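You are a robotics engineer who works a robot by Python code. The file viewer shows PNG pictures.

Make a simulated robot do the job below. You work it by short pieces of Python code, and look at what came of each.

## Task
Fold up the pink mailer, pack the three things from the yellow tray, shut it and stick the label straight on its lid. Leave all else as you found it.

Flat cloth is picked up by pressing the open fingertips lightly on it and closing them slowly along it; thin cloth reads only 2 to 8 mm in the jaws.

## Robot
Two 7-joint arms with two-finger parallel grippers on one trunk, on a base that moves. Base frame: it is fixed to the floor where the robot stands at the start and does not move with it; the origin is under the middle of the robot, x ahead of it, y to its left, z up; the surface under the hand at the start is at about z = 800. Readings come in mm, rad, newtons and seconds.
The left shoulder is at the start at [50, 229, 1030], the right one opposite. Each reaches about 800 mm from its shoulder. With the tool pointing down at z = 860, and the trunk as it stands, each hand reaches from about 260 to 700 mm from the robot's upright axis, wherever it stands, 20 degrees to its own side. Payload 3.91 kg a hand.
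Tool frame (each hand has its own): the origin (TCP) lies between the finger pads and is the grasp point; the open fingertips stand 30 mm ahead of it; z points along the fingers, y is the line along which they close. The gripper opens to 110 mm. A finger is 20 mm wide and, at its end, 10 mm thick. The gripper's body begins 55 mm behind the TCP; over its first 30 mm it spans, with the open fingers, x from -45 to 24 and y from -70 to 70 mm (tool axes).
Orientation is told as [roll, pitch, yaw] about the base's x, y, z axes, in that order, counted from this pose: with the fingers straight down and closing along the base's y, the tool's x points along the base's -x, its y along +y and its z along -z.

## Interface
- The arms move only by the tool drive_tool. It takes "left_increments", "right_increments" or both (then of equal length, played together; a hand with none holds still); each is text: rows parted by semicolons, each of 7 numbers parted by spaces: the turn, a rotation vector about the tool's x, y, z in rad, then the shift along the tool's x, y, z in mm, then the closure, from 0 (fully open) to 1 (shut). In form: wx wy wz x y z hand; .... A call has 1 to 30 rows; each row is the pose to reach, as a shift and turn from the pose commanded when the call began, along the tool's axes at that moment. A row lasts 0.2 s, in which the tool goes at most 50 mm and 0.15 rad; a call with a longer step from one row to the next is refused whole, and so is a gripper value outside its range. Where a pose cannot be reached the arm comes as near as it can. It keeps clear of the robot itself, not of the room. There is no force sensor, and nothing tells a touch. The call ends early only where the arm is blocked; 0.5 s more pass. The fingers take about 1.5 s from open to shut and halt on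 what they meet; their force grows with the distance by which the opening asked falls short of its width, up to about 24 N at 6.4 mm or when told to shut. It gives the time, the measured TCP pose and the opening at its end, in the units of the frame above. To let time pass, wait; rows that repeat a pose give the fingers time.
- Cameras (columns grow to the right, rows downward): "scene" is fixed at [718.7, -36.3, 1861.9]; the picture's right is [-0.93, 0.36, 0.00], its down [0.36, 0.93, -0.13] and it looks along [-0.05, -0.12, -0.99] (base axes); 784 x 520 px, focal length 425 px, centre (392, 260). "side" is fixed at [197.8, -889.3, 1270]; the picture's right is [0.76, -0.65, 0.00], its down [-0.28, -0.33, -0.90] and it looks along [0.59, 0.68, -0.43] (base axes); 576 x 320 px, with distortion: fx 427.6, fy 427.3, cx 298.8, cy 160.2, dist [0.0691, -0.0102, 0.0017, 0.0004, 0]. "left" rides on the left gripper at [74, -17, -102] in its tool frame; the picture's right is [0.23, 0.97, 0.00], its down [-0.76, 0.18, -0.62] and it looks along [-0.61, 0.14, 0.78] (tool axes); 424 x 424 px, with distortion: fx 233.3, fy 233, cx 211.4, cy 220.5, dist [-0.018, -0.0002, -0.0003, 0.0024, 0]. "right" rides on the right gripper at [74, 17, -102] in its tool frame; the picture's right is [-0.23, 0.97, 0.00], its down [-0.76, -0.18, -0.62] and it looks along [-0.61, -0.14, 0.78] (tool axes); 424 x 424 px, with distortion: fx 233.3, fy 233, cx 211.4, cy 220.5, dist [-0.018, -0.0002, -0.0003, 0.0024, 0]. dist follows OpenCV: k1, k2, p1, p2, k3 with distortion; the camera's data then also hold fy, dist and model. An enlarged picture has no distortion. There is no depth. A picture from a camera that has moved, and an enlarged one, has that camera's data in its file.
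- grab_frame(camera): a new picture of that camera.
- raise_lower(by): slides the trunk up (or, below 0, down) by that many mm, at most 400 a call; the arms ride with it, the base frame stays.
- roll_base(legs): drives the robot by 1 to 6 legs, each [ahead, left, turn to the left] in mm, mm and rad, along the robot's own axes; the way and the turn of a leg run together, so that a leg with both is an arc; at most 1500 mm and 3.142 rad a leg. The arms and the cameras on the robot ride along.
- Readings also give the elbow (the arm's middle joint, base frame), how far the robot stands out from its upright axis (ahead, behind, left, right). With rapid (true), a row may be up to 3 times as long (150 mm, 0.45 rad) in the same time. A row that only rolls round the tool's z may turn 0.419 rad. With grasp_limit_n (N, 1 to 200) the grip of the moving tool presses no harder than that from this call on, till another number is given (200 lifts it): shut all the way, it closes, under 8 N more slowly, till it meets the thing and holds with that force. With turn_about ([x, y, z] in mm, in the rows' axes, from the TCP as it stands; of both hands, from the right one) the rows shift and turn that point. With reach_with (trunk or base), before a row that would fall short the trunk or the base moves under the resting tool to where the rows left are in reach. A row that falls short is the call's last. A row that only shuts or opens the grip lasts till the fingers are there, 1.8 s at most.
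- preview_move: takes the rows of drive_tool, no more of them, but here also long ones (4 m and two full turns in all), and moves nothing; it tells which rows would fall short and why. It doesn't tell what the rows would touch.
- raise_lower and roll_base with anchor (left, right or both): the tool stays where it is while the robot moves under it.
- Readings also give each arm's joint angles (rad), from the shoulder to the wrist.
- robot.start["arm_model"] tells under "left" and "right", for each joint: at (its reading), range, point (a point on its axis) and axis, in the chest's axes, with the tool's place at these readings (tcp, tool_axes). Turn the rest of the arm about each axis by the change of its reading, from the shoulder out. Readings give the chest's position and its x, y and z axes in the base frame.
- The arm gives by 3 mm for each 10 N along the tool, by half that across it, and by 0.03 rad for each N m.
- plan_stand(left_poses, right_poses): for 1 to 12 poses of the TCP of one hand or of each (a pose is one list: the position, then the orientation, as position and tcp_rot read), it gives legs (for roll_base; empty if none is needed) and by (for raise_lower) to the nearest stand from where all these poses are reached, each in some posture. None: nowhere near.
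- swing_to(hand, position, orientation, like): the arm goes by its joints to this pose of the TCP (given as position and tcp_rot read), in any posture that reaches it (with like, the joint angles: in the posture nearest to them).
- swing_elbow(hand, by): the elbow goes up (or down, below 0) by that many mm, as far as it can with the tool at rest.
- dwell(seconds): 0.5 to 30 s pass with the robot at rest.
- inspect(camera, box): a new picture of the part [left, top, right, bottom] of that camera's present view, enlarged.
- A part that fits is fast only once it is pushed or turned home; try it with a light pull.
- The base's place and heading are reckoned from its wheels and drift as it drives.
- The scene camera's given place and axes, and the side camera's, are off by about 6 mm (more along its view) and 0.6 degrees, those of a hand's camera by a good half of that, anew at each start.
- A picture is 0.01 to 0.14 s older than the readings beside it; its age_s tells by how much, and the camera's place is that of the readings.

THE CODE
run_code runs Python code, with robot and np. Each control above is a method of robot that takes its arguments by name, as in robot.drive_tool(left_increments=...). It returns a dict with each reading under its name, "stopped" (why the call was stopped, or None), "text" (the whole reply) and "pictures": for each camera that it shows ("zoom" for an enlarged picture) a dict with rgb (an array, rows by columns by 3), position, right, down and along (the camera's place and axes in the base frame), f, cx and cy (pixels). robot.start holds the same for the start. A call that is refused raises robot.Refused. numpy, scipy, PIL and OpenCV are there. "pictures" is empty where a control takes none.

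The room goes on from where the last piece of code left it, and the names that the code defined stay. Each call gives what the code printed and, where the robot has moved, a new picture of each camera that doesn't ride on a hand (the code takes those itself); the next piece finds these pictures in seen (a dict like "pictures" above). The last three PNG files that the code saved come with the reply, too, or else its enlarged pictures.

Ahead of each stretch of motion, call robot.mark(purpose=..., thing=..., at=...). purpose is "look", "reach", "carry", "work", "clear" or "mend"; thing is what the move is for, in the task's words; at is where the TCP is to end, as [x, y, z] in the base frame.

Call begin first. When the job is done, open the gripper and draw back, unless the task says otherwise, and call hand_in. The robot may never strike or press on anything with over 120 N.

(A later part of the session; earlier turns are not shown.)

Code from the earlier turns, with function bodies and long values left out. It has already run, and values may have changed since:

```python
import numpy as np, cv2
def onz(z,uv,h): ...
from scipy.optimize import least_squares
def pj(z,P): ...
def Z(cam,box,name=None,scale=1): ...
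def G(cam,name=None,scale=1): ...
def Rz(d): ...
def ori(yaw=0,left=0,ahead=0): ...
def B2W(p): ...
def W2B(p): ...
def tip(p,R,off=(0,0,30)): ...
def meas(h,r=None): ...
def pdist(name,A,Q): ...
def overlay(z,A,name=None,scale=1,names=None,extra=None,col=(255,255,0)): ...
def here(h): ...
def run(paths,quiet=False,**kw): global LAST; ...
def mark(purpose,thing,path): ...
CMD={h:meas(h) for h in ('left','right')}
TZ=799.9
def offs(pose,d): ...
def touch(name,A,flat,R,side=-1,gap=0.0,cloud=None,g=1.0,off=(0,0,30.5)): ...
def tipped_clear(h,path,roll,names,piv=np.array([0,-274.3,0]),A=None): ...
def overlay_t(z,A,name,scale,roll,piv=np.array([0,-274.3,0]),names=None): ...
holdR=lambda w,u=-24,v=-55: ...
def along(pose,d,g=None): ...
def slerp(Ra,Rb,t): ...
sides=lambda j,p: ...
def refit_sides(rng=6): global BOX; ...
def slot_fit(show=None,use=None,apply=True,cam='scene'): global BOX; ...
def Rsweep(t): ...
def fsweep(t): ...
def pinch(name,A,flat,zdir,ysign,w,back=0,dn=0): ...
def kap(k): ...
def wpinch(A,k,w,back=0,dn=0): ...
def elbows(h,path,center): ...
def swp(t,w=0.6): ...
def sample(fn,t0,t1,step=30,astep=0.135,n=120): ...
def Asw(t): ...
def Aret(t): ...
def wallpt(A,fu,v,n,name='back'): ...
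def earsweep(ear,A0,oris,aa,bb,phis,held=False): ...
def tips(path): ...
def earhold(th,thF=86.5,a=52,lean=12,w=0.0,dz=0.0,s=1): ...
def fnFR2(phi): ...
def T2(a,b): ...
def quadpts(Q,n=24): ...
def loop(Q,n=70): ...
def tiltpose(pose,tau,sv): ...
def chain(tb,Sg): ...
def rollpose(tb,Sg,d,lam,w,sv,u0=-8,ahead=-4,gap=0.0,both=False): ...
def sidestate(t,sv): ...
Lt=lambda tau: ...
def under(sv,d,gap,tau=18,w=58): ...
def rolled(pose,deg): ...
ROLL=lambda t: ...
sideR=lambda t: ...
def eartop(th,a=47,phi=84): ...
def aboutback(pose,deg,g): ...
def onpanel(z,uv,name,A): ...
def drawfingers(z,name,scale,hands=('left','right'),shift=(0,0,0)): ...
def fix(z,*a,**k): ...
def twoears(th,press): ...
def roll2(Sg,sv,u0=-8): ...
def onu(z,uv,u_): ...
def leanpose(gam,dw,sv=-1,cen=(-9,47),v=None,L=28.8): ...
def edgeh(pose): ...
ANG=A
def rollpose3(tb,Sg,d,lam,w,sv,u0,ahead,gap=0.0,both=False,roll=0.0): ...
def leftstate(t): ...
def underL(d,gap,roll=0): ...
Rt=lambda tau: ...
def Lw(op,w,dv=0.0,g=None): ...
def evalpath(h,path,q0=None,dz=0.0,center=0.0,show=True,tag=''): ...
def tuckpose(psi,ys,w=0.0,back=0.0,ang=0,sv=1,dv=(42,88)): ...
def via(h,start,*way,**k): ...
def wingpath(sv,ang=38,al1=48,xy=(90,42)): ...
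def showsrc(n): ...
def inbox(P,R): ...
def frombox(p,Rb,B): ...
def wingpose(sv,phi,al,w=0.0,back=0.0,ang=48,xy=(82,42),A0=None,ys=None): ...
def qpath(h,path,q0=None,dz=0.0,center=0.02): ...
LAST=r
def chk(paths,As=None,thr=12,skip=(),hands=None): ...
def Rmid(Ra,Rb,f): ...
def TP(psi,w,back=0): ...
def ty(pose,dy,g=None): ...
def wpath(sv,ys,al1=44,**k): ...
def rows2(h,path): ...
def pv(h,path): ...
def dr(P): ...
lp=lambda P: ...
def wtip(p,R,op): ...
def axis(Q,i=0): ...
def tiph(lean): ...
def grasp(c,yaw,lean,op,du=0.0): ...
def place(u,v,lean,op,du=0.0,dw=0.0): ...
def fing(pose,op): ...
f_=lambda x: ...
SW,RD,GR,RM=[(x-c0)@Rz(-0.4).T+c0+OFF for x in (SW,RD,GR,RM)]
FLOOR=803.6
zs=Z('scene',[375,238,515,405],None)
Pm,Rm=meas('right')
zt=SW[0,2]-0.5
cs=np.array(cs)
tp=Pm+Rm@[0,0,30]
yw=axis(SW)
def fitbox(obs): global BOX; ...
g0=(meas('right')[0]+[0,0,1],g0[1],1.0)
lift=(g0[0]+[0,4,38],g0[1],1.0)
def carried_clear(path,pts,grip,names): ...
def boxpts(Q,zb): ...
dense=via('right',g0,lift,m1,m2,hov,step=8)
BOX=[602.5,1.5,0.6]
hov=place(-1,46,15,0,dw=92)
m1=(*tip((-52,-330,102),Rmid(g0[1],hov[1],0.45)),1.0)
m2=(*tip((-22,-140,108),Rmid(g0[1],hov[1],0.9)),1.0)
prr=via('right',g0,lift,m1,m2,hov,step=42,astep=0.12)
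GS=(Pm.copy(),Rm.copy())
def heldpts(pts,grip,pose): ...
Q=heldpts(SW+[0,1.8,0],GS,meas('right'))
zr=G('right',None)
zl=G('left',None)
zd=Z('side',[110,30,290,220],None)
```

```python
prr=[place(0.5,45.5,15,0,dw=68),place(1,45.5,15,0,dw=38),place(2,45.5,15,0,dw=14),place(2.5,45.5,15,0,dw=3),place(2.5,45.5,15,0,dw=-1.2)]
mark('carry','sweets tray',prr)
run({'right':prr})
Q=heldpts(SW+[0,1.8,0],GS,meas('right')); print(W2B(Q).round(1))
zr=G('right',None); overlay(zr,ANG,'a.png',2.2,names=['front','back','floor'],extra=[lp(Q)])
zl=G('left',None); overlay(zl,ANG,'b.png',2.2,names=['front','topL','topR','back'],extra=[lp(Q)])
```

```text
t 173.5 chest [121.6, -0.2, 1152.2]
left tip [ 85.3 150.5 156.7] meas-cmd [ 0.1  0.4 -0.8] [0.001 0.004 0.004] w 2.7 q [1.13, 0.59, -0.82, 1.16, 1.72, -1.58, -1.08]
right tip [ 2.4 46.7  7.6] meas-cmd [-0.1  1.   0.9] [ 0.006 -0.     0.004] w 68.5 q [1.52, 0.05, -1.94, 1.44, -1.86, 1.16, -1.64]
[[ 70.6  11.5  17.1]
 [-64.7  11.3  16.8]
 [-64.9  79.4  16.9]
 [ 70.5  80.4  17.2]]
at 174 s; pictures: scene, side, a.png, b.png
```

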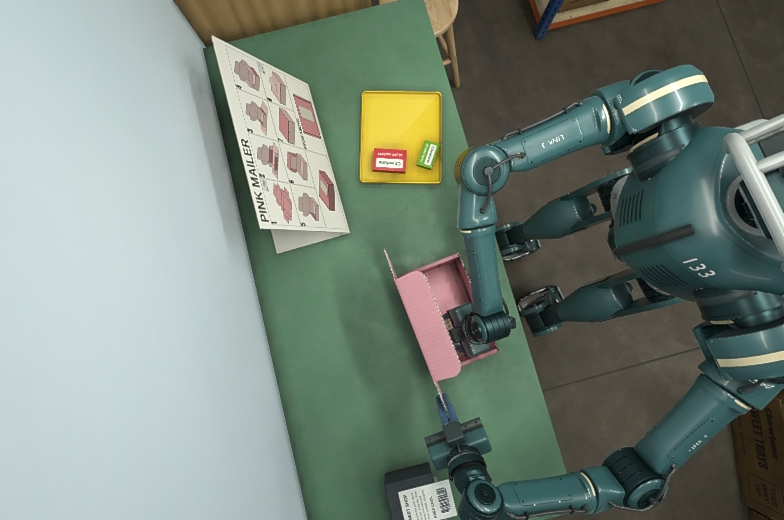

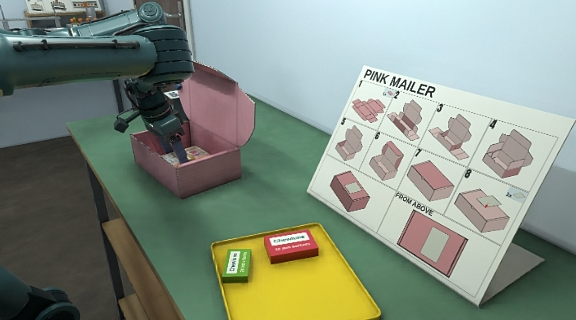

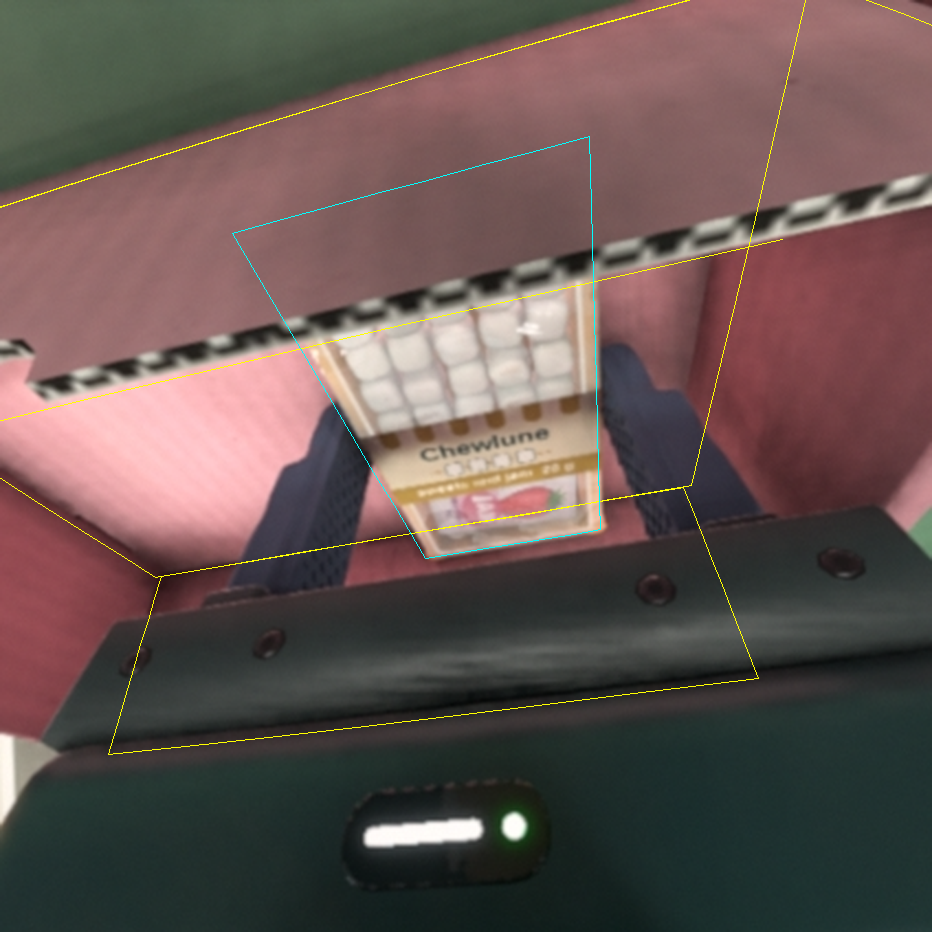

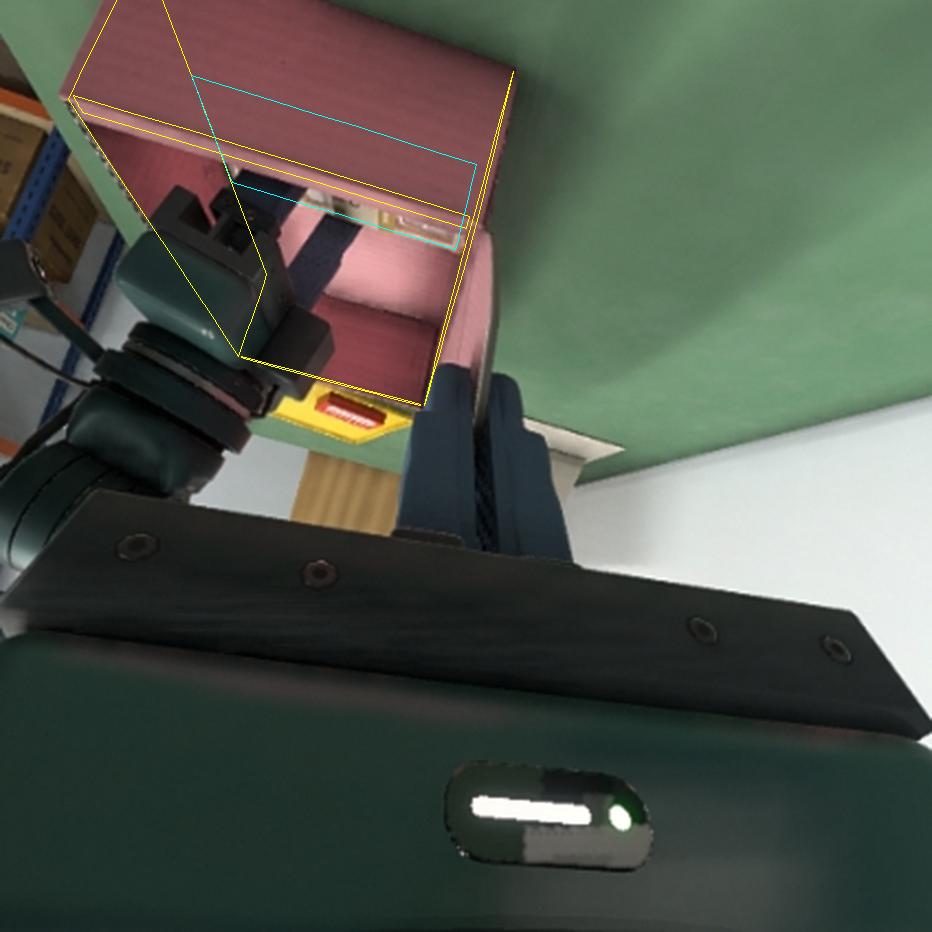

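```python
c_=here('right'); o1=(c_[0]+[0,0,0.8],c_[1],1-81/110)
gR=grasp(RD.mean(0),axis(RD),18,73)
up1=place(-2,44,15,81,dw=45); up2=place(-10,10,15,79,dw=92)
m2=(*tip((-20,-140,104),Rmid(up2[1],gR[1],0.35)),1-76/110)
m1=(*tip((-36,-330,92),Rmid(up2[1],gR[1],0.85)),1-73/110)
prr=[(c_[0],c_[1],1-81/110)]+via('right',o1,up1,up2,m2,m1,along(gR,45),along(gR,8),step=44,astep=0.12)+[along(gR,1),gR,(gR[0],gR[1],1.0)]
print(len(prr)); tips(prr)
chk({'right':prr},thr=20)
chk({'right':via('right',o1,up1,up2,m2,m1,along(gR,45),step=10)},thr=20)
```

```text
19
[[3, 45, 7], [0, 45, 37], [-4, 40, 68], [-9, 15, 98], [-13, -16, 102], [-15, -57, 103], [-18, -103, 104], [-21, -148, 104], [-25, -193, 103], [-30, -237, 101], [-34, -279, 98], [-36, -319, 93], [-36, -359, 85], [-34, -396, 67], [-30, -410, 46], [-21, -413, 17], [-20, -414, 11], [-19, -414, 10], [-19, -414, 10]]
reach {'right': (np.float64(0.43), 'j4', 10)}
{'right fing table': (4.1, 0), 'right fing floor': (1.8, 0), 'right fing ebL': (14.7, 0), 'right fing efL': (14.7, 0), 'right fing outL': (17.9, 0), 'right fing topL': (11.4, 0), 'right fing inL': (11.4, 0), 'right fing tray': (0.9, 18), 'right body efL': (11.7, 0), 'right body outL': (13.0, 0), 'right body topL': (7.4, 0), 'right body inL': (7.4, 0)}
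reach {'right': (np.float64(0.43), 'j4', 41)}
{'right fing table': (11.6, 0), 'right fing floor': (9.3, 0), 'right fing ebL': (14.7, 0), 'right fing efL': (14.7, 0), 'right fing outL': (17.9, 0), 'right fing topL': (11.4, 0), 'right fing inL': (11.4, 0), 'right body efL': (14.1, 0), 'right body outL': (15.4, 0), 'right body topL': (9.1, 0), 'right body inL': (9.1, 0)}
at 174 s; pictures: none, as the robot has not moved
```

```python
mark('reach','red box of jam sachets',prr)
run({'right':prr})
print(LAST['right_gripper_width'])
GRp=meas('right'); print((GRp[0]+GRp[1]@[0,0,30]).round(1))
zr=G('right',None); overlay(zr,ANG,'a.png',2.2,names=['wingR'],extra=[lp(RD),lp(GR)])
zs=Z('scene',[375,238,515,405],None); overlay(zs,ANG,'b.png',2,names=['front','topL','topR'])
```

```text
t 178.7 chest [121.2, -0.3, 1153.5]
left tip [ 85.3 150.4 156.8] meas-cmd [ 0.1  0.3 -0.7] [0.001 0.004 0.004] w 2.7 q [1.13, 0.59, -0.82, 1.16, 1.72, -1.58, -1.08]
right tip [ -19.9 -413.5    9.9] meas-cmd [-0.7  0.9  0.1] [ 0.003 -0.001  0.006] w 57.4 q [1.64, 1.23, -2.1, 1.8, -1.98, 0.97, -1.97]
57.4
[ 587.  -412.1  809.8]
at 179 s; pictures: scene, side, a.png, b.png
```

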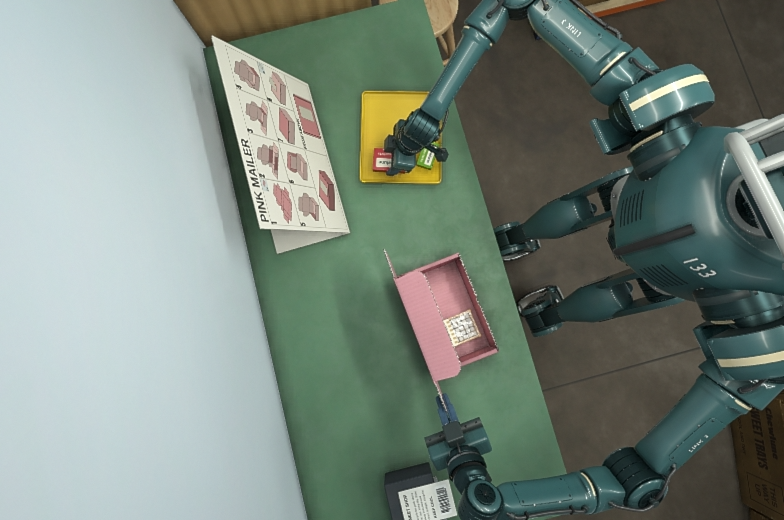

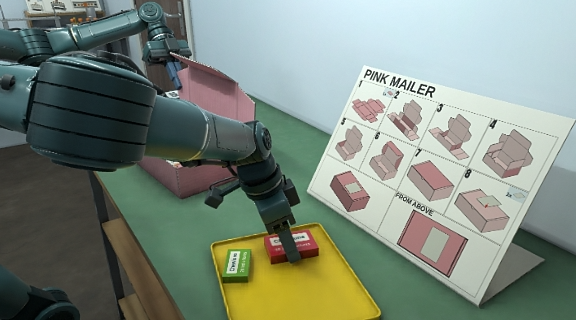

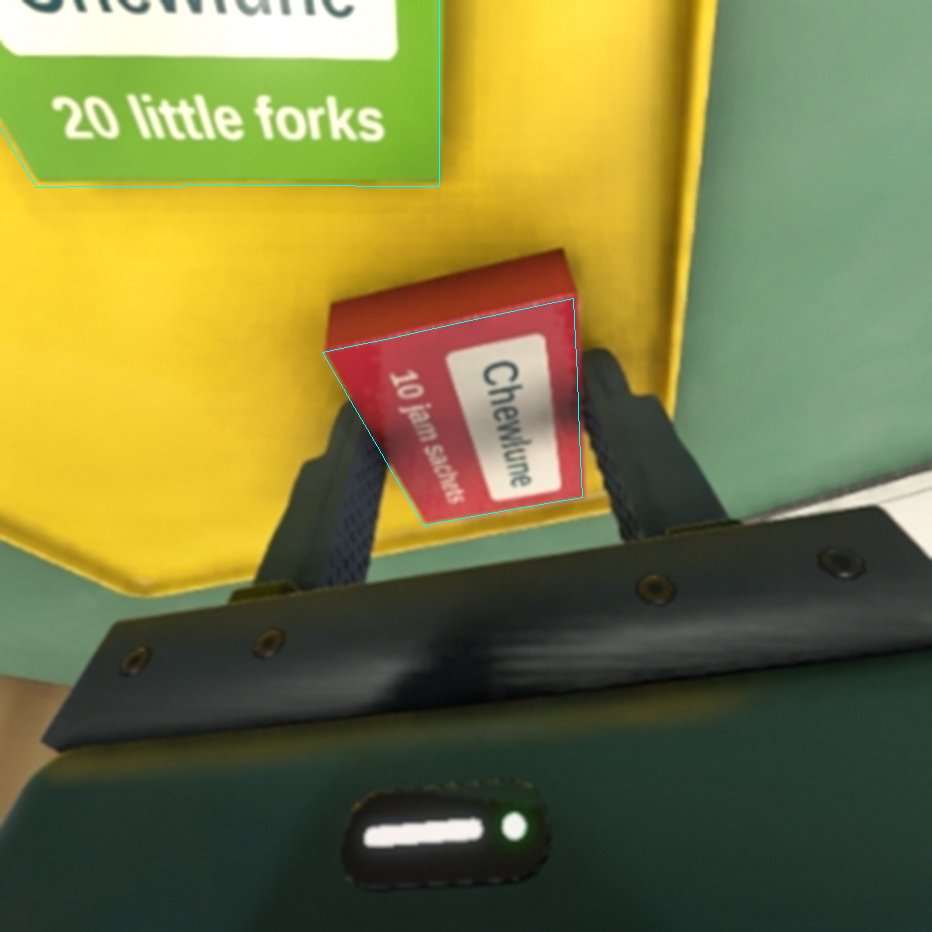

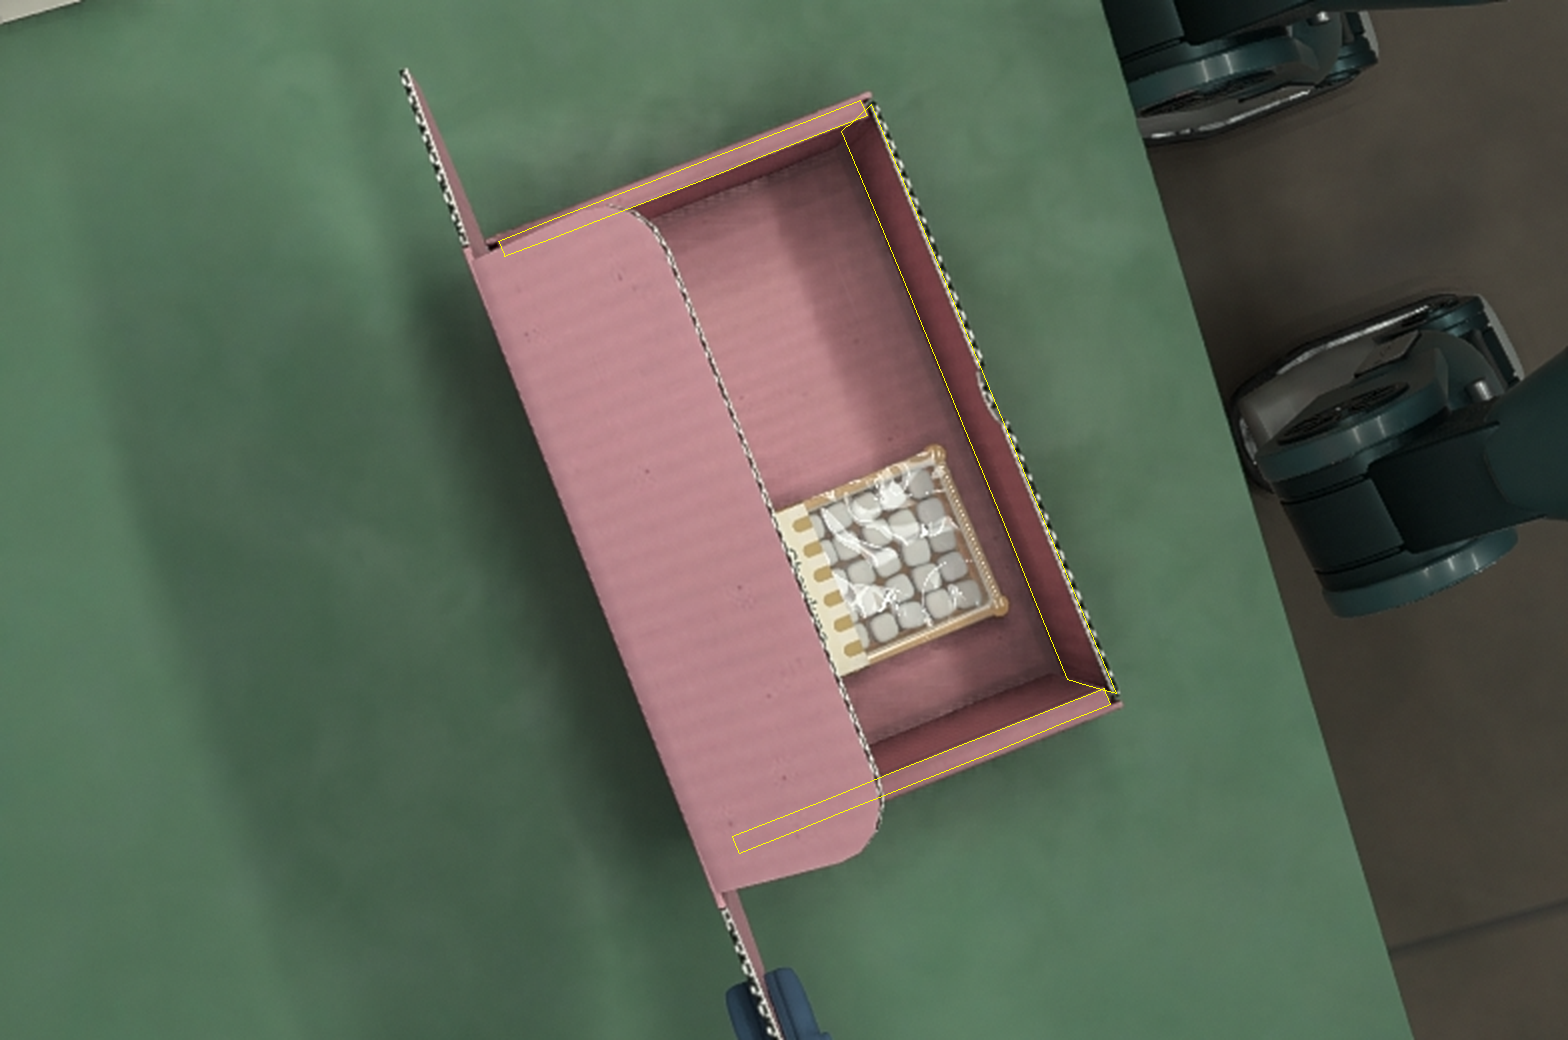

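```python
g0=(GRp[0]+[0,0,0.5],CMD['right'][1],1.0)
pR=place(25,-45,18,0,dw=-0.6)
lift=(g0[0]+[0,5,40],g0[1],1.0)
m1=(*tip((-14,-290,98),Rmid(g0[1],pR[1],0.45)),1.0)
m2=(*tip((-9,-135,108),Rmid(g0[1],pR[1],0.92)),1.0)
m3=place(-2,-56,18,0,dw=84)
way=[lift,m1,m2,m3,along(pR,40),along(pR,9)]
prr=via('right',g0,*way,step=42,astep=0.12)+[along(pR,2),pR]; tips(prr)
dense=via('right',g0,*way,pR,step=8)
chk({'right':dense},thr=20)
carried_clear(dense,boxpts(RD,FLOOR),GRp,['wingR','lid','tuck','topR','inR','front','back'])
```

```text
[[-20, -411, 41], [-19, -400, 62], [-18, -368, 79], [-15, -323, 92], [-14, -279, 99], [-12, -237, 103], [-11, -194, 106], [-10, -151, 108], [-8, -107, 106], [-4, -65, 98], [3, -50, 78], [13, -45, 43], [22, -45, 16], [24, -45, 10], [25, -45, 8]]
reach {'right': (np.float64(0.47), 'j3', 0)}
{'right fing table': (4.7, 68), 'right fing floor': (2.4, 68), 'right fing tray': (0.7, 1), 'right body efR': (13.4, 68), 'right body outR': (12.9, 68), 'right body topR': (6.7, 68), 'right body inR': (6.7, 68)}
{'wingR': (39.5, 50), 'lid': (24.6, 59), 'tuck': (116.6, 43), 'topR': (18.0, 49), 'inR': (18.0, 49), 'front': (33.7, 52), 'back': (6.6, 68)}
at 179 s; pictures: none, as the robot has not moved
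```

```python
mark('carry','red box of jam sachets',prr)
run({'right':prr})
Q=heldpts(RD,GRp,meas('right')); print(W2B(Q).round(1))
zr=G('right',None); overlay(zr,ANG,'a.png',2.2,names=['front','back','floor'],extra=[lp(Q)])
```

```text
t 182.2 chest [121.6, 0.1, 1152.2]
left tip [ 85.3 150.5 156.7] meas-cmd [ 0.1  0.4 -0.8] [0.001 0.004 0.004] w 2.7 q [1.13, 0.59, -0.82, 1.16, 1.72, -1.58, -1.07]
right tip [ 24.2 -42.6   9. ] meas-cmd [-0.8  2.3  1.3] [ 0.003  0.002 -0.004] w 57.4 q [1.56, 0.3, -1.98, 1.61, -1.94, 1.1, -1.68]
[[ 66.8 -72.3  19.4]
 [-17.3 -71.3  19.6]
 [-16.4 -14.4  19.9]
 [ 67.5 -15.1  19. ]]
at 182 s; pictures: scene, side, a.png
```

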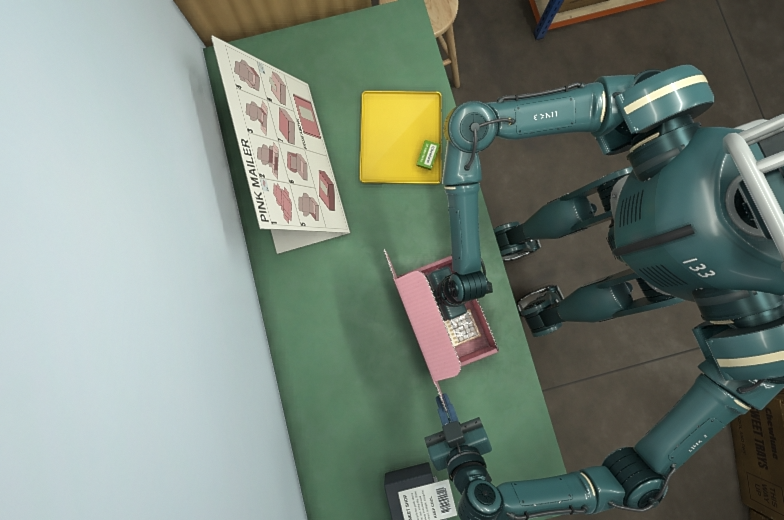

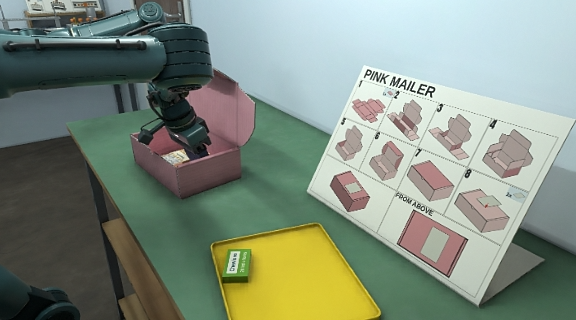

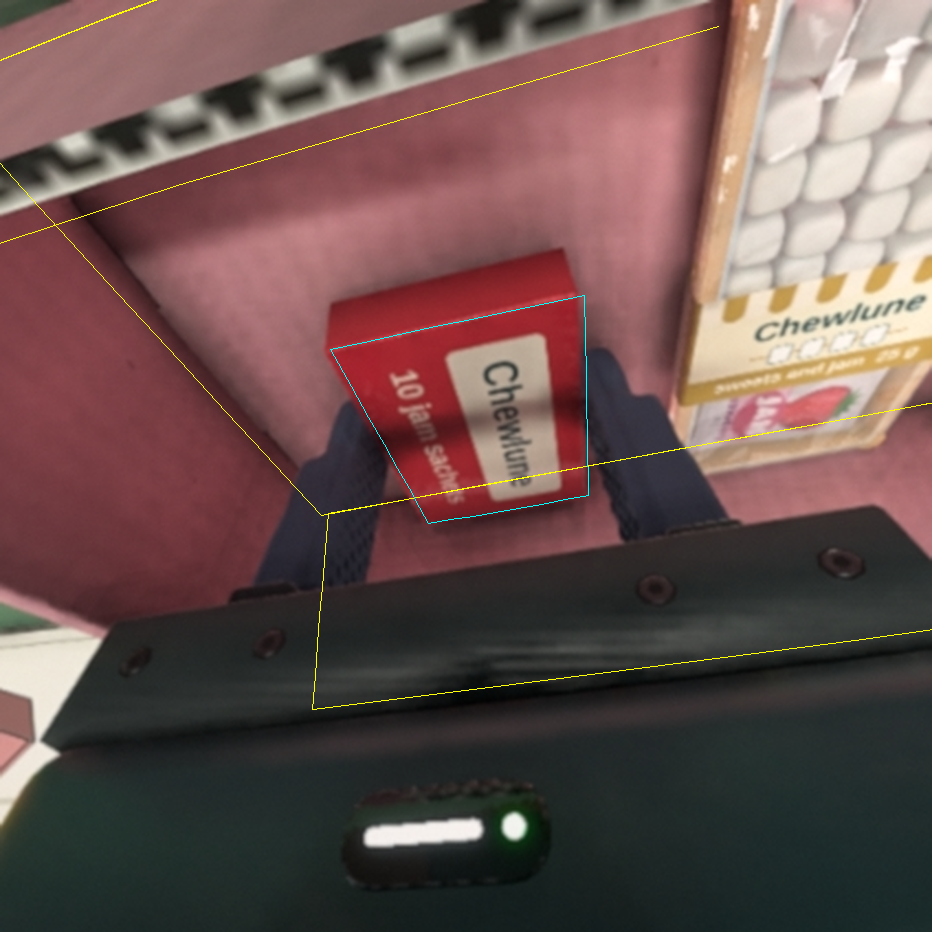

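```python
gG=grasp(GR.mean(0),axis(GR),4,82,du=5)
F=np.vstack(fing(gG,82)); e=RM[2]-RM[1]; nrm=np.array([e[1],-e[0],0]); nrm/=np.linalg.norm(nrm)
print(((F-RM[1])@nrm).round(1))
c_=here('right'); o1=(c_[0]+[0,0,0.8],c_[1],1-70/110)
up1=along(o1,42); up2=(*tip((-4,-58,92),ori(0,0,-17)),1-72/110)
m2=(*tip((-28,-145,104),Rmid(up2[1],gG[1],0.3)),1-78/110)
m1=(*tip((-95,-325,88),Rmid(up2[1],gG[1],0.85)),1-82/110)
way=[up1,up2,m2,m1,along(gG,42),along(gG,8)]
prr=[(c_[0],c_[1],1-70/110)]+via('right',o1,*way,step=44,astep=0.125)+[along(gG,1),gG,(gG[0],gG[1],1.0)]
print(len(prr)); tips(prr)
chk({'right':via('right',o1,*way,step=9)},thr=20)
```

```text
[37.1 18.1 15.1 34.2 37.1 61.  42.  44.9 64.  61. ]
17
[[25, -45, 8], [16, -45, 36], [5, -48, 70], [-6, -62, 94], [-17, -98, 101], [-28, -144, 104], [-42, -185, 103], [-58, -227, 100], [-74, -267, 96], [-88, -305, 91], [-100, -343, 84], [-111, -381, 67], [-115, -395, 45], [-113, -396, 15], [-113, -397, 8], [-113, -397, 7], [-113, -397, 7]]
reach {'right': (np.float64(0.39), 'j4', 42)}
{'right fing table': (11.0, 0), 'right fing floor': (8.7, 0), 'right fing outR': (16.8, 14), 'right fing topR': (14.0, 13), 'right fing inR': (14.0, 13), 'right fing tray': (4.3, 60), 'right body efR': (18.0, 0), 'right body outR': (16.3, 0), 'right body topR': (11.4, 0), 'right body inR': (11.4, 0)}
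at 182 s; pictures: none, as the robot has not moved
```

```python
up2=(*tip((-5,-55,97),ori(0,0,-17)),1-72/110); m2=(*tip((-28,-145,107),Rmid(up2[1],gG[1],0.3)),1-78/110)
way=[up1,up2,m2,m1,along(gG,42),along(gG,8)]
prr=[(c_[0],c_[1],1-70/110)]+via('right',o1,*way,step=44,astep=0.125)+[along(gG,1),gG,(gG[0],gG[1],1.0)]
mark('reach','green box of forks',prr)
run({'right':prr})
print(LAST['right_gripper_width'])
GGp=meas('right'); print((GGp[0]+GGp[1]@[0,0,30]).round(1))
zr=G('right',None); overlay(zr,ANG,'a.png',2.2,names=['wingR'],extra=[lp(GR),lp(RM)])
zs=Z('scene',[375,238,515,405],None); overlay(zs,ANG,'b.png',2,names=['front','topL','topR'])
```

```text
t 187.1 chest [121.1, -0.5, 1153.7]
left tip [ 85.3 150.5 156.7] meas-cmd [ 0.1  0.4 -0.8] [0.001 0.004 0.004] w 2.7 q [1.13, 0.59, -0.82, 1.16, 1.72, -1.58, -1.08]
right tip [-110.6 -396.6    7.8] meas-cmd [ 2.1 -0.   0.4] [ 0.004 -0.001 -0.002] w 68.8 q [1.64, 1.38, -2.08, 1.97, -1.81, 1.14, -1.81]
68.8
[ 496.1 -396.2  807.7]
at 187 s; pictures: scene, side, a.png, b.png
```

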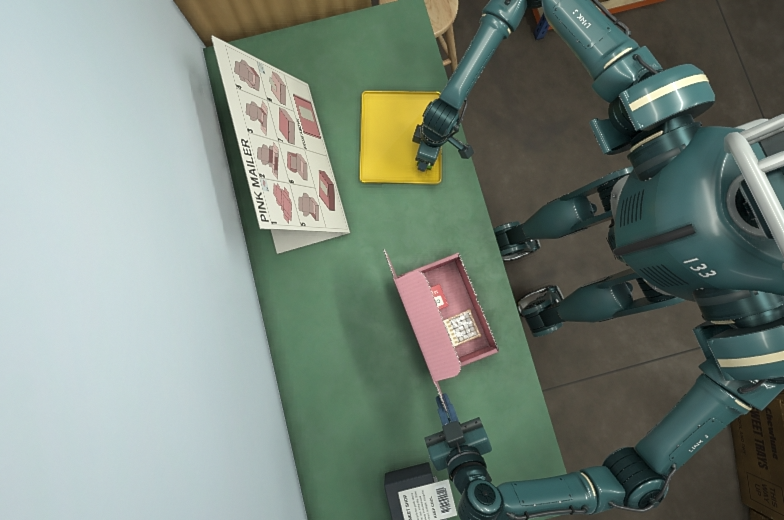

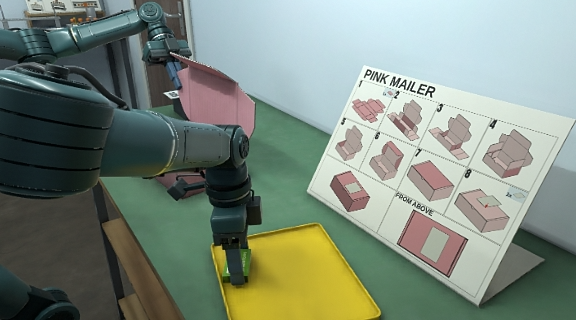

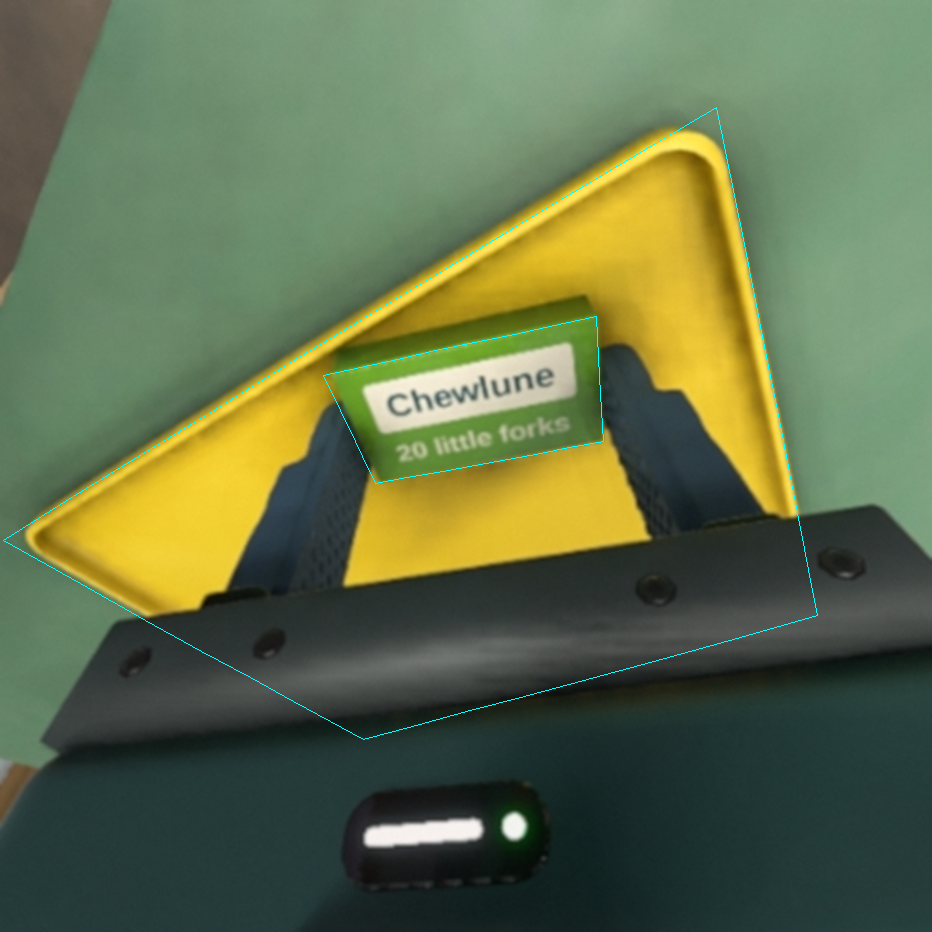

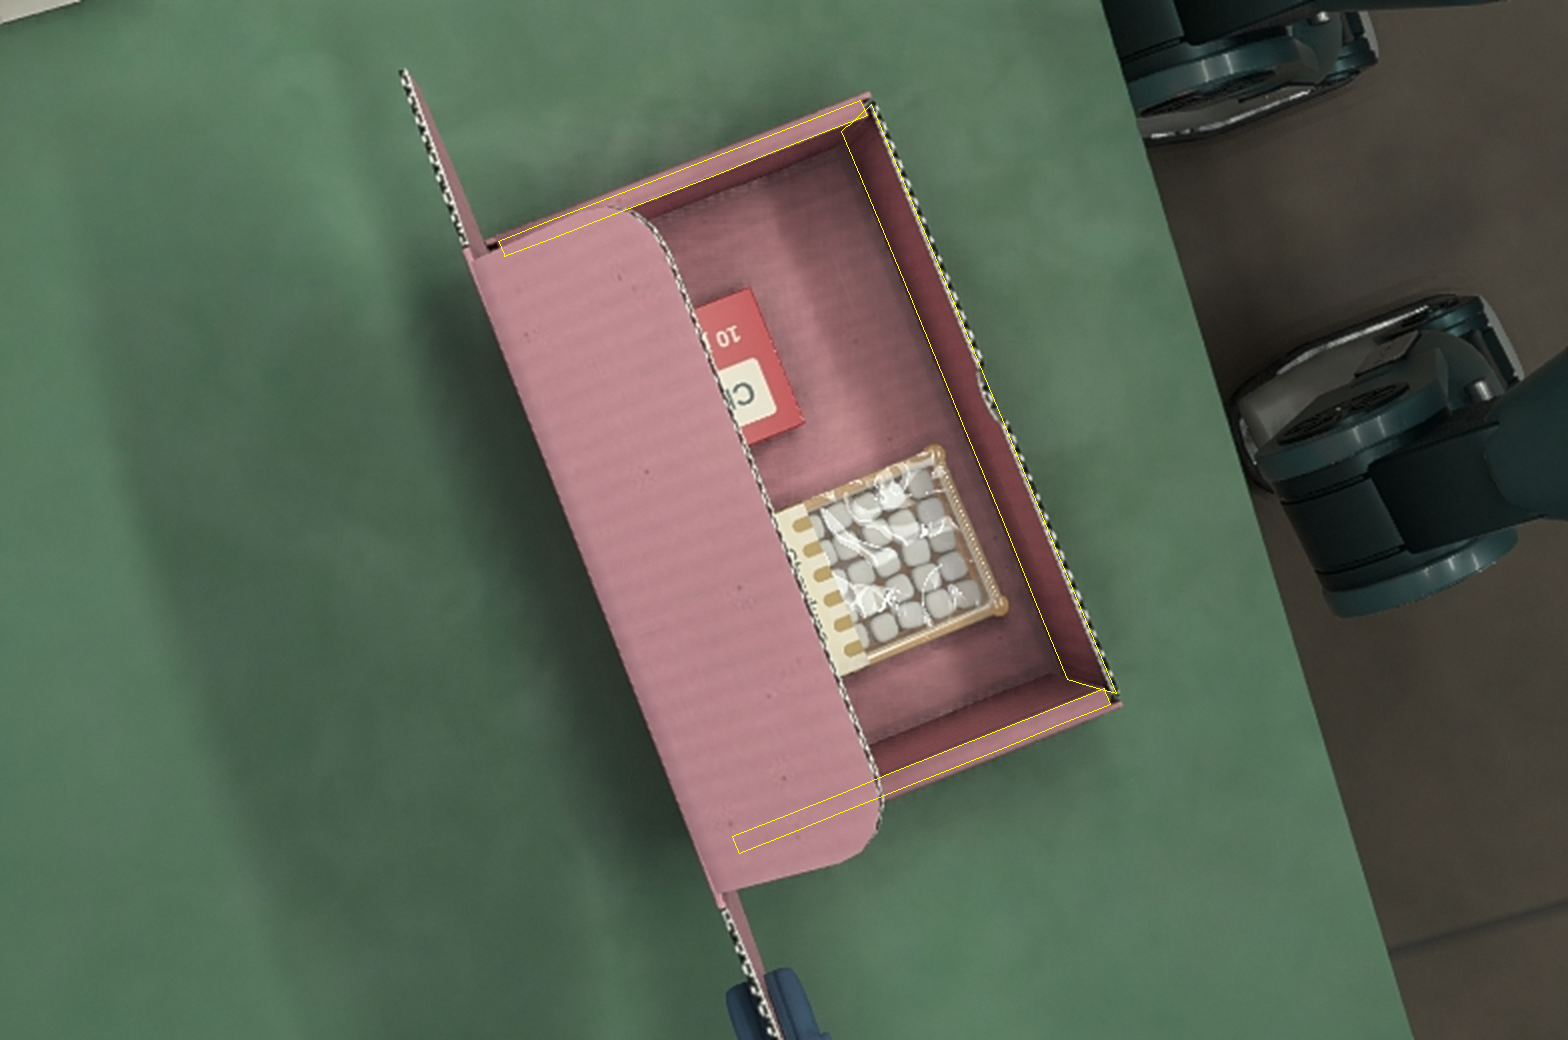

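```python
print([W2B(onz(zs,np.array(uv)/2,TZ+19.4)[0]).round(1) for uv in [(751,288),(804,423)]],[W2B(onz(zs,np.array(uv)/2,TZ+17)[0]).round(1) for uv in [(942,447),(1007,612)]])
tp=GGp[0]+GGp[1]@[0,0,30]; offG=(GR.mean(0)-tp)@Rz(axis(GR)); print(offG.round(1))
g0=(GGp[0]+[0,0,0.5],CMD['right'][1],1.0)
pG=place(-43-offG[0],-47,4,0,dw=-0.8)
lift=(g0[0]+[2,3,40],g0[1],1.0)
m1=(*tip((-88,-290,98),Rmid(g0[1],pG[1],0.42)),1.0)
m2=(*tip((-50,-135,110),Rmid(g0[1],pG[1],0.9)),1.0)
m3=offs(pG,(-2,-8,88))
way=[lift,m1,m2,m3,offs(pG,(-1,0,42)),offs(pG,(0,0,9))]
prr=via('right',g0,*way,step=42,astep=0.12)+[offs(pG,(0,0,2)),pG]; tips(prr)
dense=via('right',g0,*way,pG,step=8)
chk({'right':dense},thr=20)
carried_clear(dense,boxpts(GR,FLOOR),GGp,['wingR','lid','tuck','topR','inR','front','back'])
print(W2B(heldpts(GR,GGp,pG)).round(1))
```

```text
[array([-15.4, -71. ,  19.4]), array([-14.8, -14.3,  19.4])] [array([-62.1,  14.2,  17. ]), array([-61.1,  82.3,  17. ])]
[-6.6 -1.4  8.4]
[[-109, -395, 39], [-106, -386, 61], [-100, -355, 80], [-92, -312, 94], [-84, -272, 100], [-73, -231, 105], [-62, -190, 108], [-53, -148, 110], [-45, -105, 108], [-40, -64, 99], [-38, -50, 79], [-37, -47, 42], [-36, -47, 14], [-36, -47, 7], [-36, -47, 5]]
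reach {'right': (np.float64(0.41), 'j4', 21)}
{'right fing table': (4.5, 68), 'right fing floor': (2.2, 68), 'right fing tray': (0.3, 0), 'right body front': (15.1, 68), 'right body efR': (15.7, 68), 'right body outR': (15.4, 68), 'right body topR': (11.2, 68), 'right body inR': (11.2, 68)}
{'wingR': (103.0, 55), 'lid': (99.8, 58), 'tuck': (154.1, 45), 'topR': (20.3, 50), 'inR': (20.3, 50), 'front': (11.1, 56), 'back': (97.8, 68)}
[[-23.6 -83.3  13.8]
 [-63.  -83.3  14. ]
 [-62.4 -13.6  13.5]
 [-23.  -13.5  13.1]]
at 187 s; pictures: none, as the robot has not moved
```

```python
mark('carry','green box of forks',prr)
run({'right':prr})
Q=heldpts(GR,GGp,meas('right')); print(W2B(Q).round(1))
zr=G('right',None); overlay(zr,ANG,'a.png',2.2,names=['front','back','floor'],extra=[lp(Q)])
zd=Z('side',[150,20,290,160],None); overlay(zd,ANG,'b.png',2.4,names=['tuck','lid','wingR'])
zs=Z('scene',[370,235,470,335],None); overlay(zs,ANG,'c.png',2,names=['tuck','lid','wingR'])
```

```text
t 190.6 chest [120.7, 0.1, 1152.0]
left tip [ 85.3 150.5 156.7] meas-cmd [ 0.1  0.4 -0.8] [0.001 0.004 0.004] w 2.7 q [1.13, 0.59, -0.82, 1.16, 1.72, -1.58, -1.07]
right tip [-36.5 -45.1   6.7] meas-cmd [0.1 1.8 1.5] [0.003 0.004 0.004] w 68.8 q [1.57, 0.32, -1.98, 1.66, -1.68, 1.15, -1.78]
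[[-23.5 -81.4  15.1]
 [-62.9 -81.5  15.5]
 [-62.6 -11.8  15.2]
 [-23.1 -11.5  14.6]]
at 191 s; pictures: scene, side, a.png, b.png, c.png
```

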